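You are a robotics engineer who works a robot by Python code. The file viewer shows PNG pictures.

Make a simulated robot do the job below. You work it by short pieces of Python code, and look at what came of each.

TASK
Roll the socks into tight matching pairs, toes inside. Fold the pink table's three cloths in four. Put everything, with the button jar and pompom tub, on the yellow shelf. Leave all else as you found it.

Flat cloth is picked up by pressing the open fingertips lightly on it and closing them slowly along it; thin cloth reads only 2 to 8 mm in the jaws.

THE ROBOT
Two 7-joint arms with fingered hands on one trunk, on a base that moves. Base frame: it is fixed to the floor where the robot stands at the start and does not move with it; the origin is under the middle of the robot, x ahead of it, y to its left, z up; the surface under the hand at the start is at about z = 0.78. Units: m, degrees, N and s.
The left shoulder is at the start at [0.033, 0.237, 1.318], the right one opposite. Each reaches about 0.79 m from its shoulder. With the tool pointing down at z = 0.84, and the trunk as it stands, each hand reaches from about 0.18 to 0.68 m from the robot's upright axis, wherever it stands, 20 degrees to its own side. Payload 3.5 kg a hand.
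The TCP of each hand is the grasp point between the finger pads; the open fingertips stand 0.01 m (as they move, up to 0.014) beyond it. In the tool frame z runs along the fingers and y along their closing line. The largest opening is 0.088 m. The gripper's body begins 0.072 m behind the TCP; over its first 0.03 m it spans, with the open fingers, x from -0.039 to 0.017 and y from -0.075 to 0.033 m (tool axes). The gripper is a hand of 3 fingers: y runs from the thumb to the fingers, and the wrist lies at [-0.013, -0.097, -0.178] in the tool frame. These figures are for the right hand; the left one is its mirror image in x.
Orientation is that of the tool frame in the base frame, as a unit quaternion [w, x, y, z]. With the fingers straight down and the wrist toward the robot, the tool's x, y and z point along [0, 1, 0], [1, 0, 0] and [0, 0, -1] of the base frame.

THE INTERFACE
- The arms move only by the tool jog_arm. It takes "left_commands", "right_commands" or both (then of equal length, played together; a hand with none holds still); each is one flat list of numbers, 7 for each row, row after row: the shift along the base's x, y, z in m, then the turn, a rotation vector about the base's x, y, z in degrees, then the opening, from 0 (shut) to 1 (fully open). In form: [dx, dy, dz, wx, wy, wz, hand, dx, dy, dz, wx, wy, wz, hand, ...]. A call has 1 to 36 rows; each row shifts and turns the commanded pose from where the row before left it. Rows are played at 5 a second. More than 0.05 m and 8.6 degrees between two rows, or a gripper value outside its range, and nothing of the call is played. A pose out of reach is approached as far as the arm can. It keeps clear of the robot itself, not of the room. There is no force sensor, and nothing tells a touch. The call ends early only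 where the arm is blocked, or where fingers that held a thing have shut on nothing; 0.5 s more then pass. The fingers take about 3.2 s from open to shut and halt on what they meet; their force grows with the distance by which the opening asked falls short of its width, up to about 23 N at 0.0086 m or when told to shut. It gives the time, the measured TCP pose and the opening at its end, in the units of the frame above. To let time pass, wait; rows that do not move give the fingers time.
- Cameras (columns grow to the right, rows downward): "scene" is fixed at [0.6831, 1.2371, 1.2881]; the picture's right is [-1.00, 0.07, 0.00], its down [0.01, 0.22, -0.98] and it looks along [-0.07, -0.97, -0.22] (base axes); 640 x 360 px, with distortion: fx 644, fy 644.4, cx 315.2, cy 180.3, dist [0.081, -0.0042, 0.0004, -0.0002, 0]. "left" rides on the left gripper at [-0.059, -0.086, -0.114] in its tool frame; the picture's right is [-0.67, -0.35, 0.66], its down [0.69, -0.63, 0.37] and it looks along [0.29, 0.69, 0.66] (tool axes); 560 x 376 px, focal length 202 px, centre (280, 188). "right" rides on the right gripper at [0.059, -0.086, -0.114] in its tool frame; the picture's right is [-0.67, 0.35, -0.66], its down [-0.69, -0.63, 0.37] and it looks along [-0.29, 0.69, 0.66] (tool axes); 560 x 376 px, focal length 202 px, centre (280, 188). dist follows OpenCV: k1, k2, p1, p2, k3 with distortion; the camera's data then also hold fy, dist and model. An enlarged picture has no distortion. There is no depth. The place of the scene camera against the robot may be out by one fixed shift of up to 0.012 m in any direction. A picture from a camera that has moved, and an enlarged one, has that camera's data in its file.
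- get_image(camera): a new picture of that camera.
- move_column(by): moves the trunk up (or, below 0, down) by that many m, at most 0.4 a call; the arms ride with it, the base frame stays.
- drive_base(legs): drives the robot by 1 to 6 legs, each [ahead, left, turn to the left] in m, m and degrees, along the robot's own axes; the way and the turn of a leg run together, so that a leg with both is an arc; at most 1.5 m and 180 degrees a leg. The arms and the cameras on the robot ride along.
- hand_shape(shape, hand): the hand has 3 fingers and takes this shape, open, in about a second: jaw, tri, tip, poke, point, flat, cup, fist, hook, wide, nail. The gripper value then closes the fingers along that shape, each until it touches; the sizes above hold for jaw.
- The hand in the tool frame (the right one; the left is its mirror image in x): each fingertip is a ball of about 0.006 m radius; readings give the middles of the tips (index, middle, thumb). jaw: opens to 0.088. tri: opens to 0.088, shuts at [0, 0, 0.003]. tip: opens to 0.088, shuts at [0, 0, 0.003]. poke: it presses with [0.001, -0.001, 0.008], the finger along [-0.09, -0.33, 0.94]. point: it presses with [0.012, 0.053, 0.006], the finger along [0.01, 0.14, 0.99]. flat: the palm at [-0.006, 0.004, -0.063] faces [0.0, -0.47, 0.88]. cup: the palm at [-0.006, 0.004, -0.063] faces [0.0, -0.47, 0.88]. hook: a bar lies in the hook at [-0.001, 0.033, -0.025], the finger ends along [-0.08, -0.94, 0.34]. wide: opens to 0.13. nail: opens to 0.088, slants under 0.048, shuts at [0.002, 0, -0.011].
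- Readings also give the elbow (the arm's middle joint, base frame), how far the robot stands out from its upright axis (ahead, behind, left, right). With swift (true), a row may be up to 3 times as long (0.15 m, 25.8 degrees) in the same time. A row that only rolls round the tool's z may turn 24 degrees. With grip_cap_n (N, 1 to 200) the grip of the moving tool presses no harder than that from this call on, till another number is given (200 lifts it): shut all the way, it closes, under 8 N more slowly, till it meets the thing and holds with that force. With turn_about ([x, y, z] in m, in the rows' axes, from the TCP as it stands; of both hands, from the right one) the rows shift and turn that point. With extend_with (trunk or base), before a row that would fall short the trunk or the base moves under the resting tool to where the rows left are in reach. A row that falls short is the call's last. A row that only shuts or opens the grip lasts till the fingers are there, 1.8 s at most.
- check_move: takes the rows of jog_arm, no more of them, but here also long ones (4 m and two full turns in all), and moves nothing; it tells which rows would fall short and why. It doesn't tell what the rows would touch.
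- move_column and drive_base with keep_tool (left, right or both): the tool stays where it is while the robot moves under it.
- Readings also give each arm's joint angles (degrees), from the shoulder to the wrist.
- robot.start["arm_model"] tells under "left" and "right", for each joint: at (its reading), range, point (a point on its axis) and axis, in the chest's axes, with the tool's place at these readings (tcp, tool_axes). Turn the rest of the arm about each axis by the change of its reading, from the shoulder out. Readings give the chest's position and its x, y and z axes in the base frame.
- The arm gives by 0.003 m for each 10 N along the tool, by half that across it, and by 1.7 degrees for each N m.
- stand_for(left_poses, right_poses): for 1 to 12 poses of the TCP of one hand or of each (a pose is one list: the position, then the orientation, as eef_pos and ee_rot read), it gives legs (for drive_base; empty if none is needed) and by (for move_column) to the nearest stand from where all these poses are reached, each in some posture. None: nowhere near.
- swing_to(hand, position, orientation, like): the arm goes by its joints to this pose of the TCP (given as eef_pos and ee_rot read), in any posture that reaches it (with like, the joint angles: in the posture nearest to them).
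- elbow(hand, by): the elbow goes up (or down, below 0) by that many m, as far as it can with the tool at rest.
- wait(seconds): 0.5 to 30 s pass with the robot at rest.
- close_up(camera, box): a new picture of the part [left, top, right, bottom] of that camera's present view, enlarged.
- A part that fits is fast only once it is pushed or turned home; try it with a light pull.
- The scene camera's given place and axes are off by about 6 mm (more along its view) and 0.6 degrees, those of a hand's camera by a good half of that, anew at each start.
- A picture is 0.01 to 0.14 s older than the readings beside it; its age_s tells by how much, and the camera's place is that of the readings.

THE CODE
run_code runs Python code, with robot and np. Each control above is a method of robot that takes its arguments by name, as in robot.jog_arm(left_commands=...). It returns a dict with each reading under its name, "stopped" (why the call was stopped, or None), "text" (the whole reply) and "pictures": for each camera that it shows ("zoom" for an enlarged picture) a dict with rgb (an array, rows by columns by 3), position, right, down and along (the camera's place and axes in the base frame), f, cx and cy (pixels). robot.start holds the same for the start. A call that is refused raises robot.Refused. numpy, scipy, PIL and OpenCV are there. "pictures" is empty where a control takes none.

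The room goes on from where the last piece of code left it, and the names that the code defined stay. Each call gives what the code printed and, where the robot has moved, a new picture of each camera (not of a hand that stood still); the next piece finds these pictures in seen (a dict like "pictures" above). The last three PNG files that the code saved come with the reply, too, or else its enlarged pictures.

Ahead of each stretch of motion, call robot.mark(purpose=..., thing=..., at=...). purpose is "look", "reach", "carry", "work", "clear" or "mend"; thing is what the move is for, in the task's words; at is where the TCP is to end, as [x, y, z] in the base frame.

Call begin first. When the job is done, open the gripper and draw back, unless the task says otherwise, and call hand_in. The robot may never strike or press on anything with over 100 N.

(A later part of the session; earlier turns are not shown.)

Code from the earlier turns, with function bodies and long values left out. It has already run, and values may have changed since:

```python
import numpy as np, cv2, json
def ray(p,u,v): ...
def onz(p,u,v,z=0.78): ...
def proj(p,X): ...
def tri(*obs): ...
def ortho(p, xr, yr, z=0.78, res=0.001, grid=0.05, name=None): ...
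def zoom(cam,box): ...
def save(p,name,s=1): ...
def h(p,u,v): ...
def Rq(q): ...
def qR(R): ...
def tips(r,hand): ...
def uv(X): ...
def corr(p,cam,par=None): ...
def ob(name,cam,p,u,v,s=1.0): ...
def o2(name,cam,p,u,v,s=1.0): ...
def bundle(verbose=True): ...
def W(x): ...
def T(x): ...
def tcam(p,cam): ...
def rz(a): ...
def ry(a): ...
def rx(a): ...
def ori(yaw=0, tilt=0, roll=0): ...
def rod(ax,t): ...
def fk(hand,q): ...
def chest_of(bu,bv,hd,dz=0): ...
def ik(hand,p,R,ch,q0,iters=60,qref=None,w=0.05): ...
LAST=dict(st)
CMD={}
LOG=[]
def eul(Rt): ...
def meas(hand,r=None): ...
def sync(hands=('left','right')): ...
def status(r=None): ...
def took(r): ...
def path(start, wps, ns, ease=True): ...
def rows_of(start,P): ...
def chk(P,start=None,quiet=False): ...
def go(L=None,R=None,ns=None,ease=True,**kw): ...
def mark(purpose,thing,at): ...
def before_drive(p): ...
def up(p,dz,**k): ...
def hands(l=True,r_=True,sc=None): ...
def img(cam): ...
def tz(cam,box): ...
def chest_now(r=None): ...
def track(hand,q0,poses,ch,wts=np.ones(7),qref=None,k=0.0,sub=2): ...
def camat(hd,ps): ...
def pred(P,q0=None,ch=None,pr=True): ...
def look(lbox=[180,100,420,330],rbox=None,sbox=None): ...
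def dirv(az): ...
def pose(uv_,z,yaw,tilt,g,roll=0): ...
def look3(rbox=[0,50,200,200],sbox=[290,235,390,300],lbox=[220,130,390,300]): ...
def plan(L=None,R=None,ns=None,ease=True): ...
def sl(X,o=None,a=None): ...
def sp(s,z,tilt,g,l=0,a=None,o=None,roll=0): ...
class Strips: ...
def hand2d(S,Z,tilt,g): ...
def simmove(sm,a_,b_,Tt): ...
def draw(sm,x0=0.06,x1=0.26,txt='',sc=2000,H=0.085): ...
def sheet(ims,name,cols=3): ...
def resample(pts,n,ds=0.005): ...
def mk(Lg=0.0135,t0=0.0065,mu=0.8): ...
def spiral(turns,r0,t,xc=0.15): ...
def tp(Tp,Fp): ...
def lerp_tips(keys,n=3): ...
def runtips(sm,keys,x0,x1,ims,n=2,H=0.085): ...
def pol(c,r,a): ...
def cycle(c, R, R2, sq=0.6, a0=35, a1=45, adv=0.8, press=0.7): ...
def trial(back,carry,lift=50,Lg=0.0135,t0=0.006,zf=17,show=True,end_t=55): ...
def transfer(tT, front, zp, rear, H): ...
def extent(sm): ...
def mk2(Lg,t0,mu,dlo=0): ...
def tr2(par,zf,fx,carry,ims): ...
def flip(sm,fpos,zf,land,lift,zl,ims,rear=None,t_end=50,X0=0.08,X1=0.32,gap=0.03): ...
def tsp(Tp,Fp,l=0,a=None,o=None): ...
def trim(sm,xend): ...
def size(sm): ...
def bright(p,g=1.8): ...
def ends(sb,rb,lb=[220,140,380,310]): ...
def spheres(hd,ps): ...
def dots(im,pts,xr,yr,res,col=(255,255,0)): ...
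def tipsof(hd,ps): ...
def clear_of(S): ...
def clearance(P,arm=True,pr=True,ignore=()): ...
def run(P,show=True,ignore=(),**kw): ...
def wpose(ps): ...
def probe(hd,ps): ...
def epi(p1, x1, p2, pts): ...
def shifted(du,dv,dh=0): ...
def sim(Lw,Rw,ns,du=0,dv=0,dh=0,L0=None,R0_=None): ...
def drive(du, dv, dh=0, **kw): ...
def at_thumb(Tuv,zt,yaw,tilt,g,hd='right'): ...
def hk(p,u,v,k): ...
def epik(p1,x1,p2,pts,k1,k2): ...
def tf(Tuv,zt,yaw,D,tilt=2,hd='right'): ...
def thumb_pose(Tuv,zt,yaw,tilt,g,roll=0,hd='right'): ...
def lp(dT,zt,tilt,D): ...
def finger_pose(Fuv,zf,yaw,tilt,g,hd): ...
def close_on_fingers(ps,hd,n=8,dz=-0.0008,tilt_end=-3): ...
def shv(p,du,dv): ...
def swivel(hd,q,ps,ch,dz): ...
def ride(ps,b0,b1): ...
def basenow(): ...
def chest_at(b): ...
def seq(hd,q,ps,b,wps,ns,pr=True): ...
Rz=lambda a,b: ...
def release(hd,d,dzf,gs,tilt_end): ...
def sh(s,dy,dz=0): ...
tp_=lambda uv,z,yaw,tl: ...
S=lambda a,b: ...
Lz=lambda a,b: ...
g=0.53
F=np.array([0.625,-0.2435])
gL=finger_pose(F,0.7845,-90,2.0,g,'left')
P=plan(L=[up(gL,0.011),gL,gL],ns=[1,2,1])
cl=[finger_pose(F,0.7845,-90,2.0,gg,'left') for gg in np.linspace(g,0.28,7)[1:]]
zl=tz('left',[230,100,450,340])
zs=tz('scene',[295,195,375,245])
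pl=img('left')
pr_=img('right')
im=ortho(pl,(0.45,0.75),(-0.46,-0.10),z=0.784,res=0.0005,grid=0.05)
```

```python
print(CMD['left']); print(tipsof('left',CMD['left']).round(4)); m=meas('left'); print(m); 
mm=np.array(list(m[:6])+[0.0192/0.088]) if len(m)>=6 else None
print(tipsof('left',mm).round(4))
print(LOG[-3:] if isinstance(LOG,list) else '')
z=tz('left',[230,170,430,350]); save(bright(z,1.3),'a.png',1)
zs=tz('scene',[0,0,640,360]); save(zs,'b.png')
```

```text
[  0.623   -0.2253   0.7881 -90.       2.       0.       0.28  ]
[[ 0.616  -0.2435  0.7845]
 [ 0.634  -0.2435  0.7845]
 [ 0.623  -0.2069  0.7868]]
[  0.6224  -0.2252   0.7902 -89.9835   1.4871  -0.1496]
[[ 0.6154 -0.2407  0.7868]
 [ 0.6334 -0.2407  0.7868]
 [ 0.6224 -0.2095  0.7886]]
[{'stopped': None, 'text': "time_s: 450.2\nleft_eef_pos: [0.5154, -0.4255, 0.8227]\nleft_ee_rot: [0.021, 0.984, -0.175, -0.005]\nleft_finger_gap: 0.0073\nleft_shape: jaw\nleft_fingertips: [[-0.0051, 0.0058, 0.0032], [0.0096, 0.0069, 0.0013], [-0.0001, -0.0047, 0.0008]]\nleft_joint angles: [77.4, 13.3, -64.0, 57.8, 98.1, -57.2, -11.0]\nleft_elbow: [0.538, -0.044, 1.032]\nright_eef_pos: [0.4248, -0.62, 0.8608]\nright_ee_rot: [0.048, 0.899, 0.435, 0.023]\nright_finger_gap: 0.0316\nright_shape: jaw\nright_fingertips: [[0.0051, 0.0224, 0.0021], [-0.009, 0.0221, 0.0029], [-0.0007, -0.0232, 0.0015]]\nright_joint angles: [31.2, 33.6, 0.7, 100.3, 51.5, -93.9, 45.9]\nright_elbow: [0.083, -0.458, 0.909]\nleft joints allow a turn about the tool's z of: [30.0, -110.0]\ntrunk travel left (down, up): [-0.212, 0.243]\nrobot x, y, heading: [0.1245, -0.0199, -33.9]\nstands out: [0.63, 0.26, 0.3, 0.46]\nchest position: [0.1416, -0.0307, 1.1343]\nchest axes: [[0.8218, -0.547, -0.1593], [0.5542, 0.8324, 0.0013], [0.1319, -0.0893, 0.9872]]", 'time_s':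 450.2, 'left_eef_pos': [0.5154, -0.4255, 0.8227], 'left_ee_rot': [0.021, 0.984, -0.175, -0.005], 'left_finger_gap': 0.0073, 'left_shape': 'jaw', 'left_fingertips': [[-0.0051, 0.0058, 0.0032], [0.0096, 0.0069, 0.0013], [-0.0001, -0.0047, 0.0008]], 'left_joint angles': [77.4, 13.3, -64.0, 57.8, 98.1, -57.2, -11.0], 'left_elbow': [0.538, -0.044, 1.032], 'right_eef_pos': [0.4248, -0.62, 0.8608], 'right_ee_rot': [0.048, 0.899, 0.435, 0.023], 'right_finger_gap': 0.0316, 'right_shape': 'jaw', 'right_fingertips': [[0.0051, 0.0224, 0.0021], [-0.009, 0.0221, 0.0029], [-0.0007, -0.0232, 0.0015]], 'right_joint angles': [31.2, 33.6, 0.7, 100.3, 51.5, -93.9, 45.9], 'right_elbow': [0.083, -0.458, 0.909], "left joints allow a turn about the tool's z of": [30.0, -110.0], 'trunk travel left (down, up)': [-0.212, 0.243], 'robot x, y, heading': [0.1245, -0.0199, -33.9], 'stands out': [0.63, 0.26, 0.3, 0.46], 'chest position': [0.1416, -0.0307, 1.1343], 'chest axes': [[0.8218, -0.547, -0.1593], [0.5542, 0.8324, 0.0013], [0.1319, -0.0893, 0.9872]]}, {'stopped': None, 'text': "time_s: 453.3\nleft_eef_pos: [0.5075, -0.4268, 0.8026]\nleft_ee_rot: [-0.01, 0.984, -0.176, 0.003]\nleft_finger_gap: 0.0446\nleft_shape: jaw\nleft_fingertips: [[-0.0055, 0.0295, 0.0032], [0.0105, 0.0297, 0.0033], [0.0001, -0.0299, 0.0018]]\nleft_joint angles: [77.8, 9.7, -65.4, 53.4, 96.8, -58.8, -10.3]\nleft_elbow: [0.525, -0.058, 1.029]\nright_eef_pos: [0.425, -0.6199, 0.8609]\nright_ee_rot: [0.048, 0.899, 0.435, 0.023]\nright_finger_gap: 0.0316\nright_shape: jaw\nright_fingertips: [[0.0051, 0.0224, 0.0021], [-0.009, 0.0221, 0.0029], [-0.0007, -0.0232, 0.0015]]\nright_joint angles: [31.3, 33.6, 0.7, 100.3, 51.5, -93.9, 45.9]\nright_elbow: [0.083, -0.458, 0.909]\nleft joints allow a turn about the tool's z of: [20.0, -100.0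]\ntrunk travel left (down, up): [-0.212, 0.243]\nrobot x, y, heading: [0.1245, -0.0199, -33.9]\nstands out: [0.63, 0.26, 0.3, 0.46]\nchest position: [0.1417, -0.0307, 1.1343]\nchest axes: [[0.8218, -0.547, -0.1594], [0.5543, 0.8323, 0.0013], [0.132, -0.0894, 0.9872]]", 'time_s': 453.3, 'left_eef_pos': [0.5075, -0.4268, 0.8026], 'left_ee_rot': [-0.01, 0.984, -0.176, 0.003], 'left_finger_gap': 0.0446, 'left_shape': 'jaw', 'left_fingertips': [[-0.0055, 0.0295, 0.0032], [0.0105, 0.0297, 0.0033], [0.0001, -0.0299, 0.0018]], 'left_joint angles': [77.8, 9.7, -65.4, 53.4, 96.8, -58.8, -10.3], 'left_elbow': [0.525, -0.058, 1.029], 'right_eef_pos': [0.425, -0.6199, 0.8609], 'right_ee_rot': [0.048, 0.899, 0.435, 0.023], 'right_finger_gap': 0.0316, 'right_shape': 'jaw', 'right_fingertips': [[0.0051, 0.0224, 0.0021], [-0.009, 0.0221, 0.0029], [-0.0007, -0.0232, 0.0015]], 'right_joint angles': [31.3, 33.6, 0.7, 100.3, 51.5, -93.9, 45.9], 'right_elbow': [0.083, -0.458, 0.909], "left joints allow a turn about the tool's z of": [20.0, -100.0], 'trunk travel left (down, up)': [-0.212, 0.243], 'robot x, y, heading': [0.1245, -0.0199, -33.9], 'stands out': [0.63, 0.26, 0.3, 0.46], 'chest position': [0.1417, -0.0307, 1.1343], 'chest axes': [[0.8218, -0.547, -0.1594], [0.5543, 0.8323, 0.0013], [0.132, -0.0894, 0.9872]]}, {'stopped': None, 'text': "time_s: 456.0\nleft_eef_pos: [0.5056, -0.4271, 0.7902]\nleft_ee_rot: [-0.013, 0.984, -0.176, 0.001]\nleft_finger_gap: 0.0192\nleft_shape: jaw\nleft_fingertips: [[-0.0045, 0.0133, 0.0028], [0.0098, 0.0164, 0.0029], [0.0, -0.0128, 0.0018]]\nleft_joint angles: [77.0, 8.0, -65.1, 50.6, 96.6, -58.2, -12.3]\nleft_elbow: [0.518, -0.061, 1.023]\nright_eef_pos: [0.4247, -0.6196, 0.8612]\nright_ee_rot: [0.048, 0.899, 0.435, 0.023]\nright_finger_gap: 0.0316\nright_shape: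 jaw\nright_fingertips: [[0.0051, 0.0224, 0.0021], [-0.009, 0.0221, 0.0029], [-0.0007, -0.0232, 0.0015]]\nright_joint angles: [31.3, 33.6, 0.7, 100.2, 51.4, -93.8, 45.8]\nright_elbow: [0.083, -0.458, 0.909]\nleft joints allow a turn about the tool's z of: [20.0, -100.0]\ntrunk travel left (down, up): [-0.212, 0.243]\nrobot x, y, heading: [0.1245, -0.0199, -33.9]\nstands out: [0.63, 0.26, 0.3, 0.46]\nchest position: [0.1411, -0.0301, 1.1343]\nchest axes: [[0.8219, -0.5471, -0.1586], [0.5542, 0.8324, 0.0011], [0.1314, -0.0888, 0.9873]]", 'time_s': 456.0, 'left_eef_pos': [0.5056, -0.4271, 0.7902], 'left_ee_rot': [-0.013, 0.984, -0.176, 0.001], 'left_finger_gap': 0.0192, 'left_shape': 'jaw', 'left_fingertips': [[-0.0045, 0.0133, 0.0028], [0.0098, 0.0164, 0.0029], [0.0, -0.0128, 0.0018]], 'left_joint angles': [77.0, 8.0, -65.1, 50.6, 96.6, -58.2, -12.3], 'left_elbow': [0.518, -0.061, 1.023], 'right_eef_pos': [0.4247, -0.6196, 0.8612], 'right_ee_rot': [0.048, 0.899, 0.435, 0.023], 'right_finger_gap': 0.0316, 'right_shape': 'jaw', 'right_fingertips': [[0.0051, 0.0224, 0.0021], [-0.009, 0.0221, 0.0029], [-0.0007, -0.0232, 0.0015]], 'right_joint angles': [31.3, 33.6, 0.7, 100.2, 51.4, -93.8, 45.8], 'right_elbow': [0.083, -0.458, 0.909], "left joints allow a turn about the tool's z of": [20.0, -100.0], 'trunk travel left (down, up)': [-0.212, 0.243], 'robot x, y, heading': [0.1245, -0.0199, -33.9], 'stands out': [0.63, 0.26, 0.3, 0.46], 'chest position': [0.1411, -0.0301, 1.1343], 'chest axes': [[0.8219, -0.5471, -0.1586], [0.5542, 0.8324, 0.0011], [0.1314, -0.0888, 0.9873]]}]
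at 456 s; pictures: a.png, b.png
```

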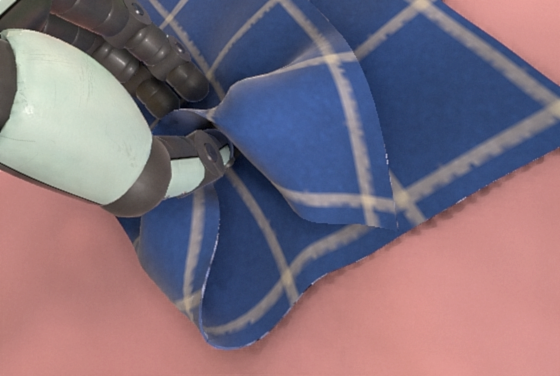

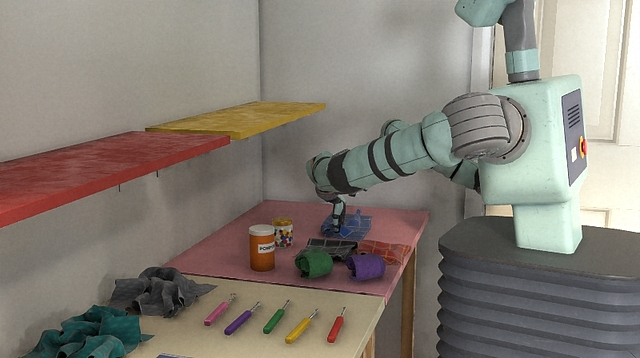

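```python
F=np.array([0.625,-0.2435])
w1=finger_pose(F,0.7853,-90,13,0.28,'left'); w2=finger_pose(F,0.7855,-90,5.5,0.62,'left')
Pn=[finger_pose(F,0.7850,-90,8,0.28,'left'),w1]+[finger_pose(F,0.7854,-90,13+(5.5-13)*a,0.28+(0.62-0.28)*a,'left') for a in np.linspace(0.15,1,7)]
P={'left':np.array(Pn)}
for p in Pn: print(p.round(4),tipsof('left',p)[2].round(4))
mark('mend','blue cloth',w2)
run(P,ignore=('red','black'))
pl=img('left'); z=tz('left',[230,170,430,350]); save(bright(z,1.3),'a.png',2)
im=ortho(pl,(0.50,0.72),(-0.34,-0.12),z=0.783,res=0.0003,grid=0.02); im=dots(im,tipsof('left',CMD['left']),(0.50,0.72),(-0.34,-0.12),0.0003); save(bright(im,1.3) if False else im,'c.png')
```

```text
[  0.623   -0.2258   0.7905 -90.       8.       0.       0.28  ] [ 0.623  -0.2074  0.7911]
[  0.623   -0.2263   0.7923 -90.      13.       0.       0.28  ] [ 0.623  -0.208   0.7945]
[  0.623   -0.224    0.7926 -90.      11.875    0.       0.331 ] [ 0.623  -0.2035  0.7948]
[  0.623   -0.2218   0.7926 -90.      10.8125   0.       0.3792] [ 0.623  -0.1991  0.7949]
[  0.623   -0.2196   0.7926 -90.       9.75     0.       0.4273] [ 0.623  -0.1948  0.7948]
[  0.623   -0.2173   0.7924 -90.       8.6875   0.       0.4755] [ 0.623  -0.1904  0.7945]
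[  0.623   -0.2151   0.7922 -90.       7.625    0.       0.5237] [ 0.623  -0.1861  0.7941]
[  0.623   -0.2129   0.7919 -90.       6.5625   0.       0.5718] [ 0.623  -0.1817  0.7935]
[  0.623   -0.2107   0.7916 -90.       5.5      0.       0.62  ] [ 0.623  -0.1773  0.7928]
t 458.4 base [0.1237 0.0245] -13.6 chest [0.143  0.0207 1.1343] trunk [-0.212, 0.243]
  left [ 0.6224 -0.2101  0.7936] [-90.    5.2  -0. ] err mm [-0.6  0.5  2. ] gap 0.0597 elbow [0.512 0.129 1.028] q [77.6, 9.9, -66.1, 53.7, 96.2, -62.4, -7.8]
  right [ 0.6134 -0.4341  0.8611] [-18.1  -6.1  -0. ] err mm [-1.6  0.9  1.1] gap 0.0316 elbow [ 0.237 -0.401  0.909] q [31.3, 33.6, 0.7, 100.2, 51.5, -93.8, 45.8]
at 458 s; pictures: scene, left, a.png, c.png
```

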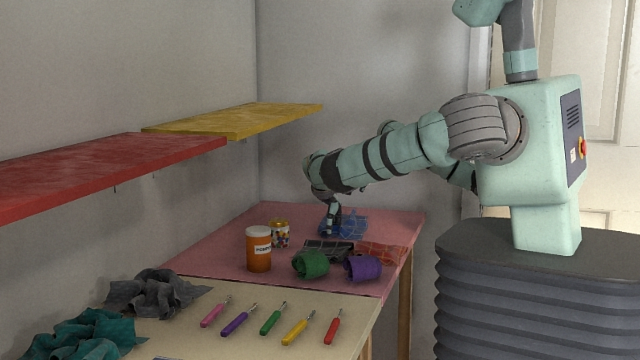

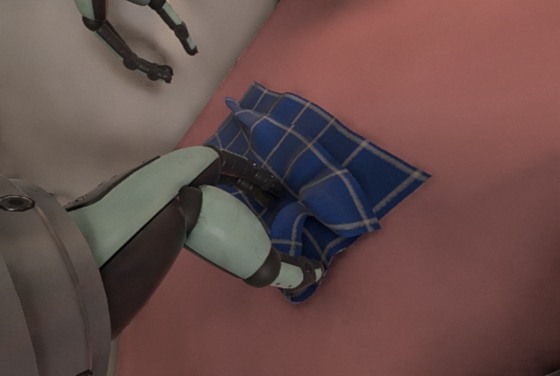

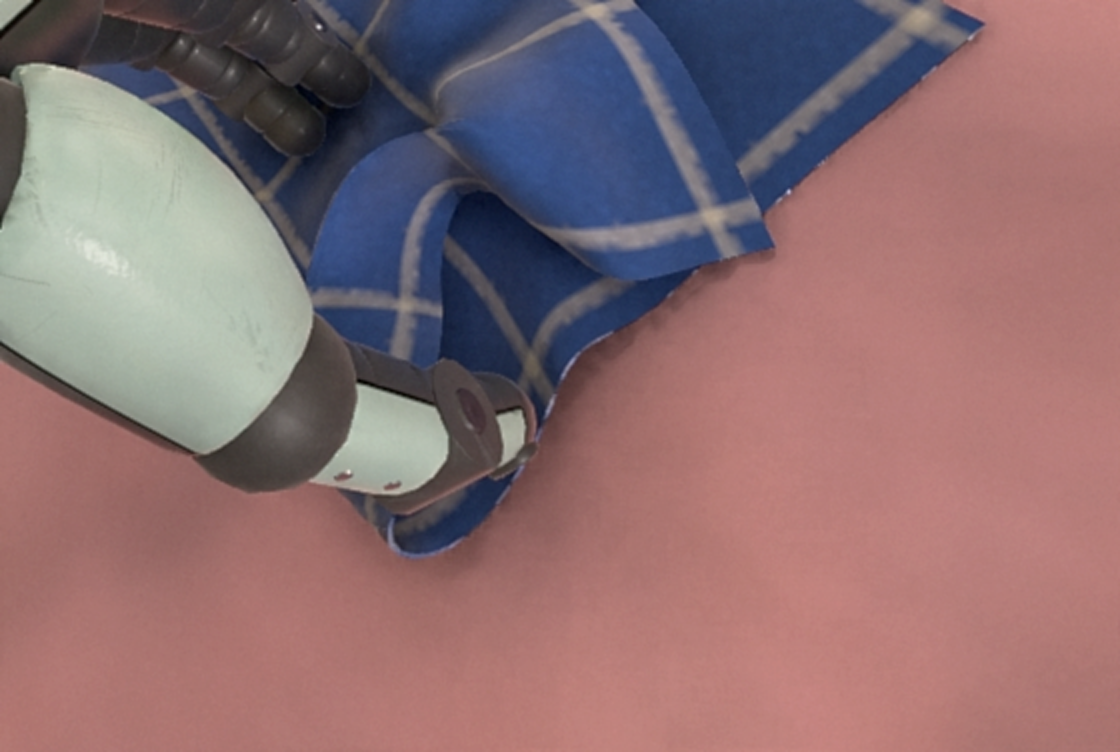

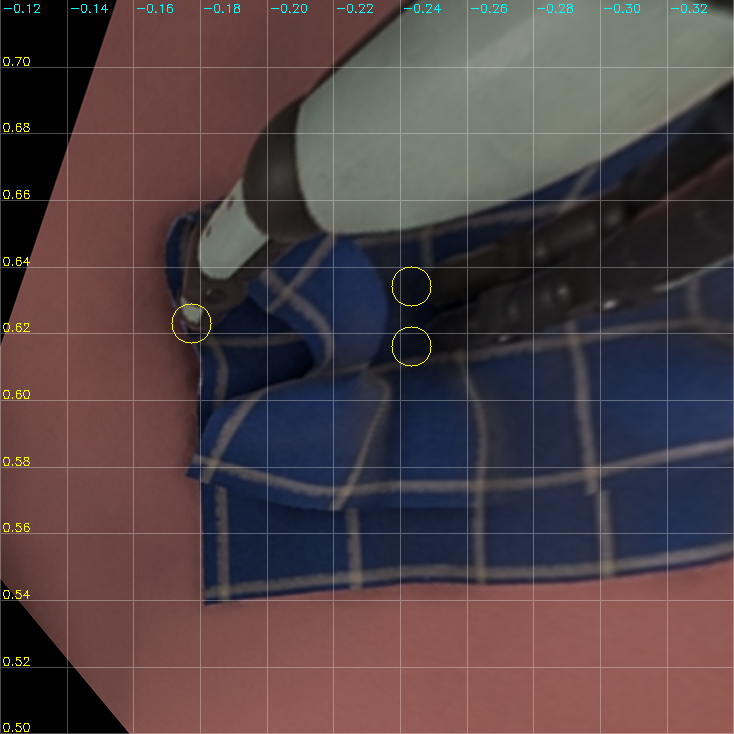

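```python
print(LAST['left_fingertips'])
Pn=[finger_pose(F,0.7853,-90,4,0.565,'left'),finger_pose(F,0.7851,-90,1.8,0.52,'left'),finger_pose(F,0.7850,-90,-0.5,0.50,'left')]
for g in (0.46,0.42,0.38,0.34,0.30):
    Pn.append(finger_pose(F,0.7850,-90,-0.5-(0.5-g)*3,g,'left'))
for p in Pn: print(p.round(4),tipsof('left',p)[2].round(4))
P={'left':np.array(Pn)}
mark('reach','blue cloth',Pn[-1])
run(P,ignore=('red','black'))
print(LAST['left_fingertips'])
pl=img('left'); z=tz('left',[230,170,430,350]); save(bright(z,1.3),'a.png',2)
im=ortho(pl,(0.50,0.72),(-0.34,-0.12),z=0.783,res=0.0003,grid=0.02); im=dots(im,tipsof('left',CMD['left']),(0.50,0.72),(-0.34,-0.12),0.0003); save(im,'c.png')
```

```text
[[-0.0064, 0.0389, 0.0032], [0.0088, 0.0374, 0.0028], [-0.0003, -0.0339, 0.0035]]
[  0.623   -0.2129   0.7904 -90.       4.       0.       0.565 ] [ 0.623  -0.182   0.7906]
[  0.623   -0.2147   0.789  -90.       1.8      0.       0.52  ] [ 0.623  -0.1858  0.7879]
[  0.623   -0.2155   0.7878 -90.      -0.5      0.       0.5   ] [ 0.623  -0.1875  0.7855]
[  0.623   -0.2172   0.7877 -90.      -0.62     0.       0.46  ] [ 0.623  -0.191   0.7854]
[  0.623   -0.219    0.7877 -90.      -0.74     0.       0.42  ] [ 0.623  -0.1945  0.7854]
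[  0.623   -0.2207   0.7877 -90.      -0.86     0.       0.38  ] [ 0.623  -0.1981  0.7853]
[  0.623   -0.2225   0.7876 -90.      -0.98     0.       0.34  ] [ 0.623  -0.2016  0.7853]
[  0.623   -0.2242   0.7876 -90.      -1.1      0.       0.3   ] [ 0.623  -0.2051  0.7853]
t 460.5 base [0.1237 0.0245] -13.6 chest [0.1427 0.0206 1.1343] trunk [-0.212, 0.243]
  left [ 0.6227 -0.2232  0.7893] [-90.   -1.1  -0.2] err mm [-0.3  1.   1.7] gap 0.0216 elbow [0.507 0.133 1.015] q [74.8, 9.5, -63.4, 53.2, 95.3, -56.4, -13.7]
  right [ 0.6133 -0.434   0.8612] [-18.1  -6.1  -0. ] err mm [-1.7  1.   1.2] gap 0.0316 elbow [ 0.237 -0.401  0.909] q [31.3, 33.6, 0.7, 100.2, 51.4, -93.9, 45.9]
[[-0.0034, 0.0124, 0.0014], [0.0087, 0.017, 0.0019], [-0.0011, -0.0115, 0.0009]]
at 461 s; pictures: scene, left, a.png, c.png
```

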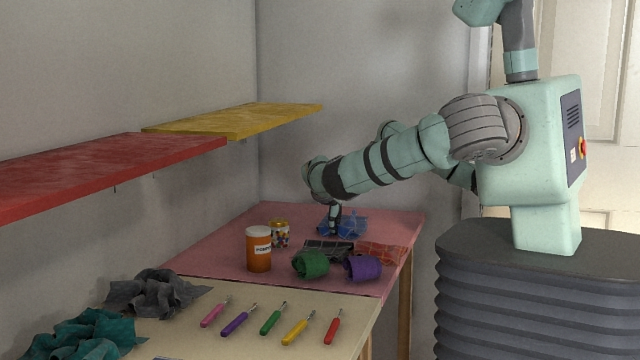

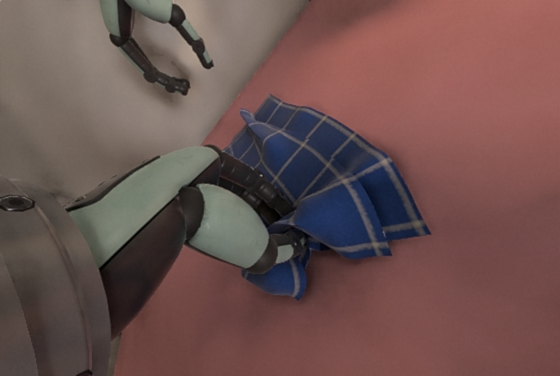

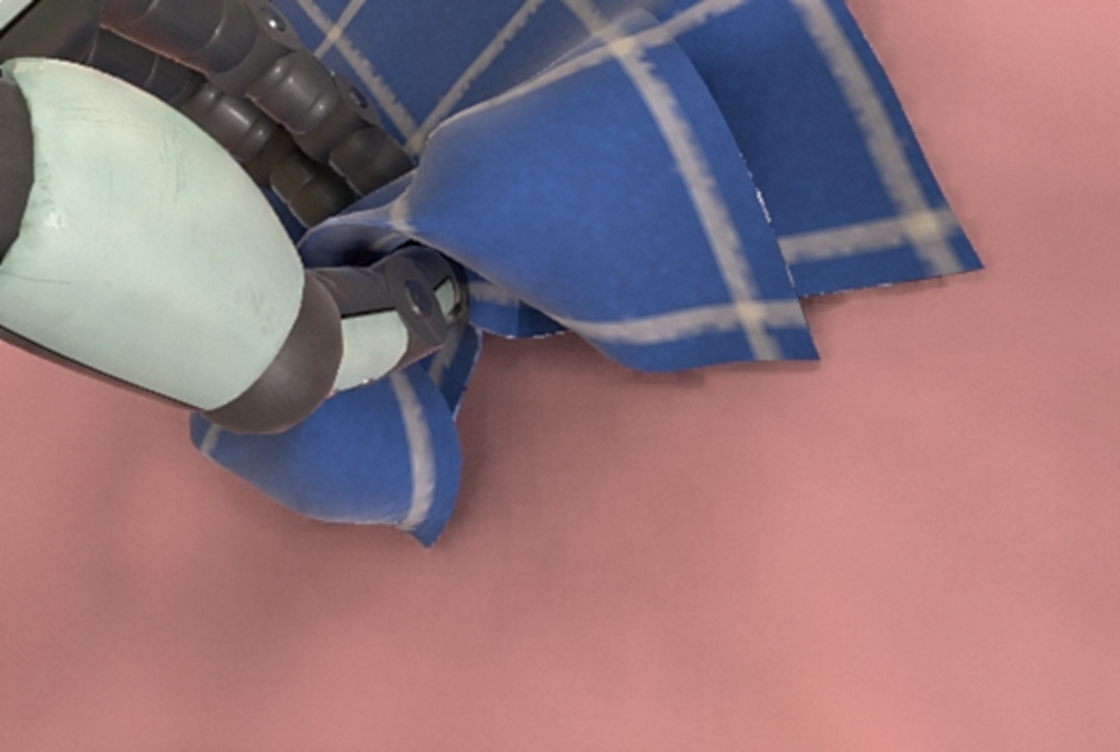

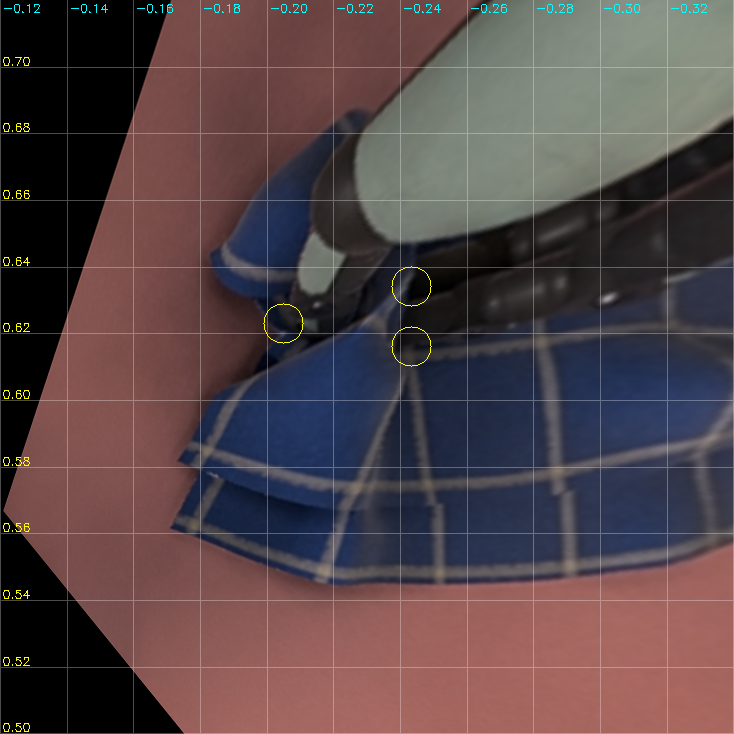

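```python
Pn=[finger_pose(F,0.7852,-90,-1.2,g,'left') for g in (0.24,0.18,0.12,0.06,0.0,0.0)]
last=Pn[-1]
Pn+=[up(last,0.004),up(last,0.014,v=last[1]-0.001),up(last,0.030,v=last[1]-0.004),up(last,0.045,v=last[1]-0.008)]
P={'left':np.array(Pn)}
mark('work','blue cloth',Pn[-1])
run(P,ignore=('red','black'),grip_cap_n=9)
print(LAST['left_fingertips'])
pl=img('left'); z=tz('left',[200,120,460,376]); save(bright(z,1.3),'a.png',2)
zs=tz('scene',[290,180,410,270]); save(bright(zs,1.2),'b.png',2)
pr_=img('right'); save(pr_,'c.png',2)
```

```text
t 463.0 base [0.1237 0.0245] -13.6 chest [0.1433 0.0202 1.1347] trunk [-0.212, 0.243]
  left [ 0.6231 -0.2453  0.8335] [-90.   -1.4  -0.1] err mm [0.1 0.2 0.4] gap 0.0089 elbow [0.512 0.117 1.042] q [80.4, 8.5, -63.6, 52.5, 98.3, -58.9, -9.9]
  right [ 0.6136 -0.4341  0.8608] [-18.1  -6.1  -0. ] err mm [-1.4  0.9  0.8] gap 0.0316 elbow [ 0.237 -0.401  0.91 ] q [31.2, 33.5, 0.7, 100.3, 51.4, -93.8, 45.8]
[[-0.0046, 0.0073, 0.0027], [0.0089, 0.01, 0.0022], [-0.0011, -0.0053, 0.0007]]
at 463 s; pictures: scene, left, a.png, b.png, c.png
```

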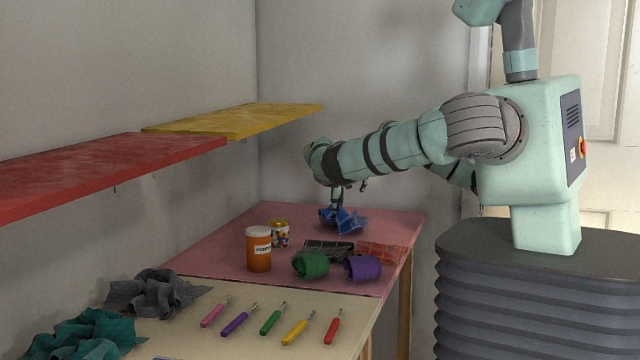

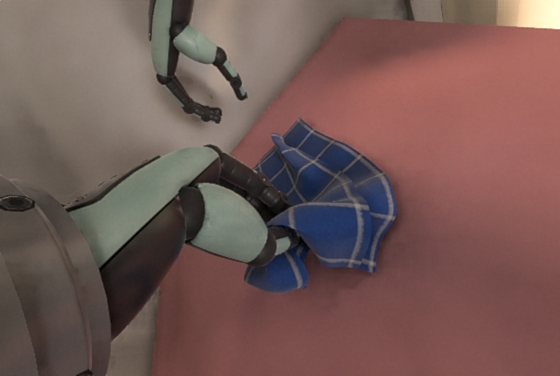

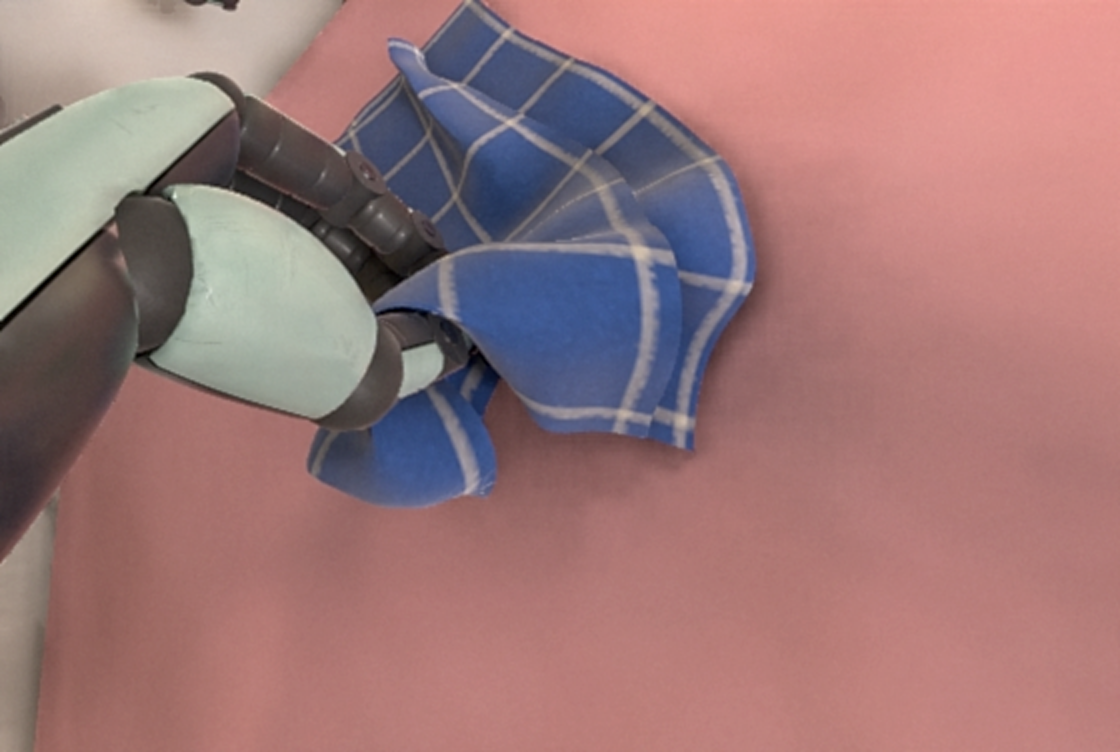

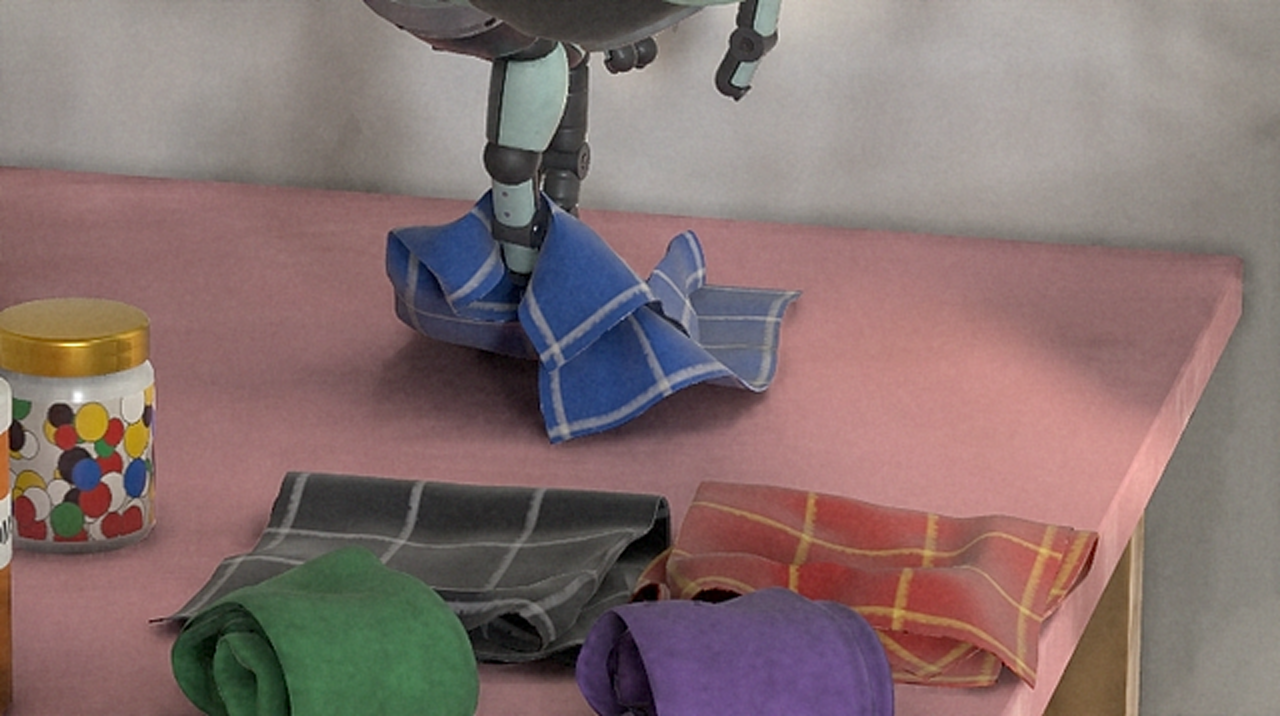

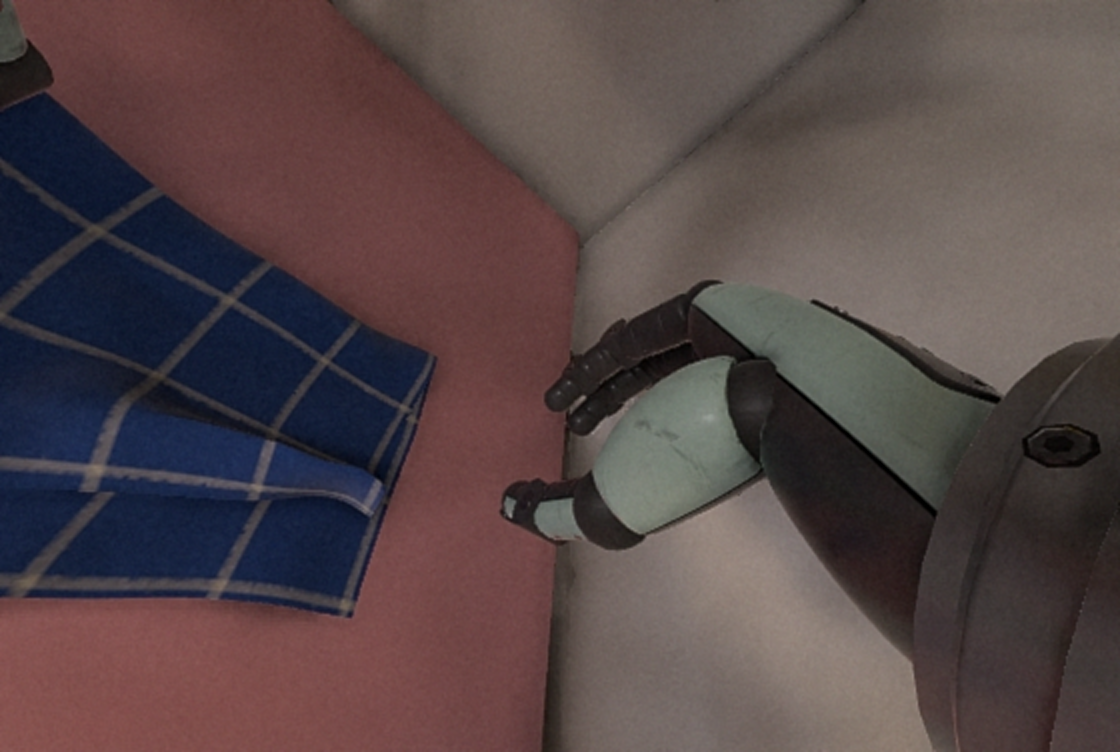

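```python
wps=[pose((0.612,-0.275),0.92,-86,0,0),pose((0.575,-0.262),0.985,-60,2,0),pose((0.515,-0.215),1.0,-12,4,0)]
P=plan(L=wps,ns=[4,4,7])
clearance(P); chk(P)
# check of the far end of the S-fold
for ps in [pose((0.66,-0.245),0.84,-12,0,0),pose((0.66,-0.245),0.84,-12,-10,0),pose((0.57,-0.225),0.83,-12,25,0)]:
    print(probe('left',ps))
```

```text
left clear {} elbow end [0.5  0.09 1.24] q [120.  15. -86.  90. 107. -99. 134.] ikerr 0.0
left 15 rows, max step 0.0281 8.3
every row is in reach
0
0
0
at 463 s; pictures: scene
```

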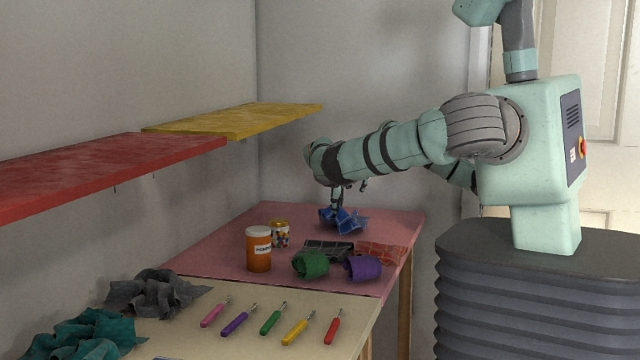

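```python
print([j['range'] for j in robot.start['arm_model']['left']['joints']] if 'joints' in robot.start['arm_model']['left'] else robot.start['arm_model']['left'].keys())
mark('work','blue cloth',wps[-1])
run(P)
zs=tz('scene',[290,120,450,260]); save(bright(zs,1.2),'a.png',2)
pl=img('left'); save(bright(pl,1.2),'b.png',2)
pr_=img('right'); save(pr_,'c.png',2)
```

```text
dict_keys(['at', 'range', 'point', 'axis', 'slides', 'tcp', 'tool_axes'])
t 466.5 base [0.1237 0.0245] -13.6 chest [0.143  0.0202 1.1341] trunk [-0.212, 0.243]
  left [ 0.5152 -0.2143  1.0006] [-12.2   4.   -0.2] err mm [0.2 0.7 0.6] gap 0.0092 elbow [0.503 0.091 1.247] q [120.1, 15.4, -85.9, 90.8, 106.9, -99.1, 134.8]
  right [ 0.6135 -0.4339  0.8609] [-18.1  -6.1  -0. ] err mm [-1.5  1.1  0.9] gap 0.0316 elbow [ 0.237 -0.401  0.909] q [31.3, 33.5, 0.7, 100.3, 51.4, -93.9, 45.9]
at 468 s; pictures: scene, left, a.png, b.png, c.png
```

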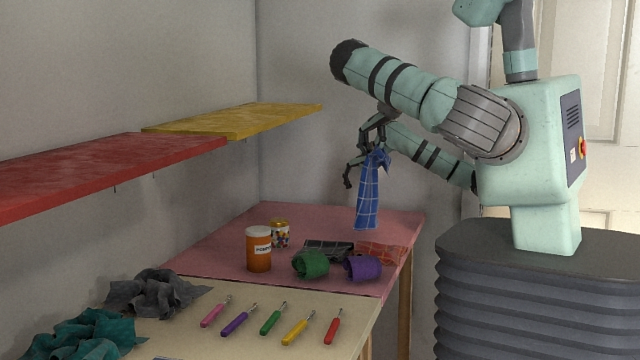

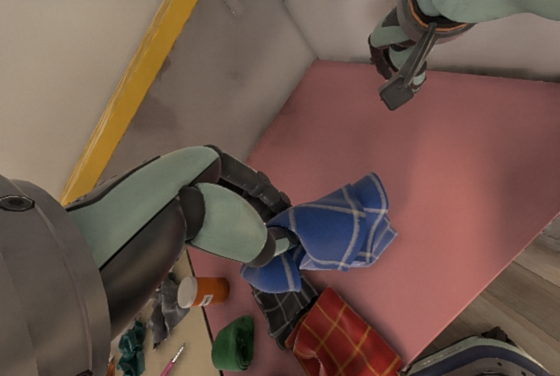

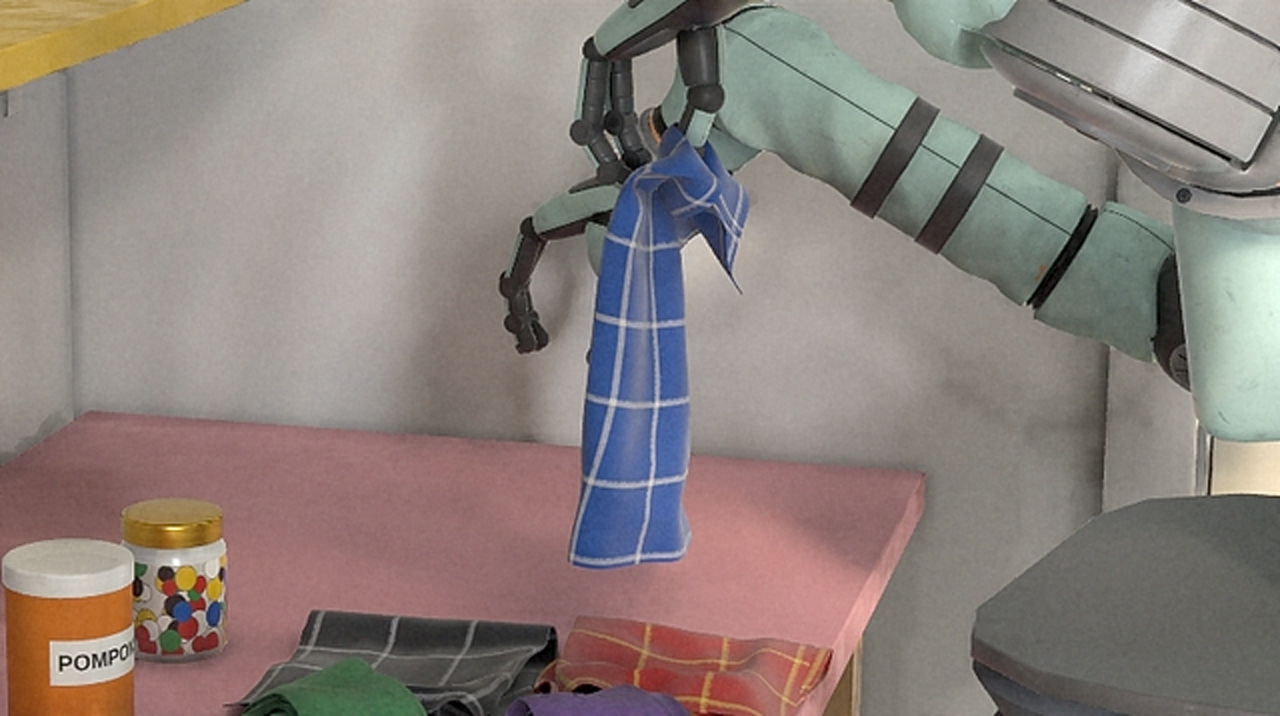

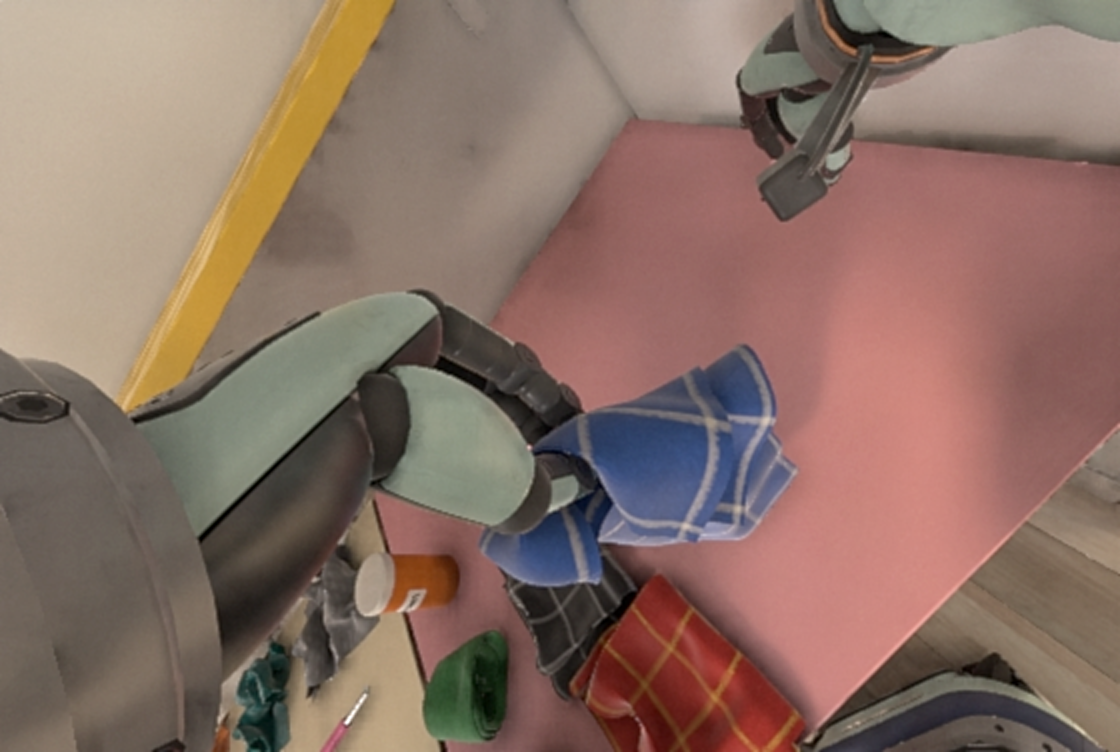

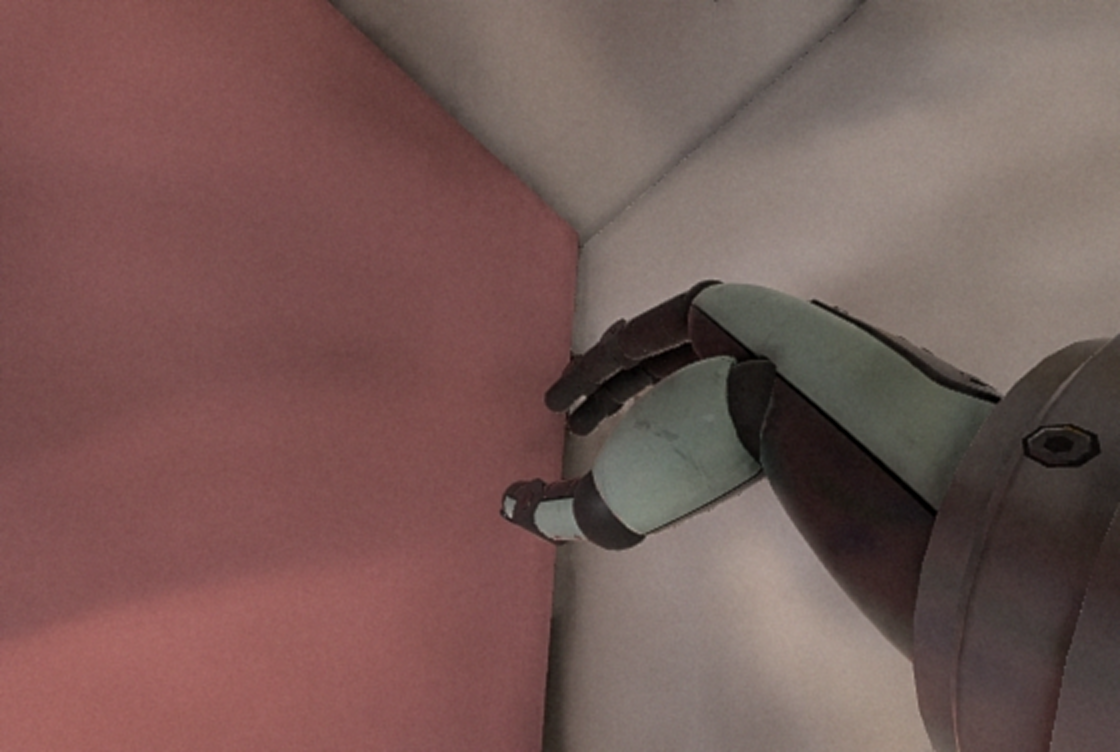

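```python
z=tz('left',[270,160,420,290]); save(bright(z,1.3),'a.png',2)
zs=tz('scene',[345,140,405,240]); save(bright(zs,1.3),'b.png',2)
zs2=tz('scene',[345,200,395,240]); save(bright(zs2,1.3),'c.png',2)
print(robot.start['arm_model']['left']['range'])
```

```text
[[-66.0, 170.0], [-23.0, 147.0], [-147.0, 147.0], [2.0, 144.0], [-164.0, 164.0], [-164.0, 164.0], [-172.0, 172.0]]
at 468 s; pictures: a.png, b.png, c.png
```

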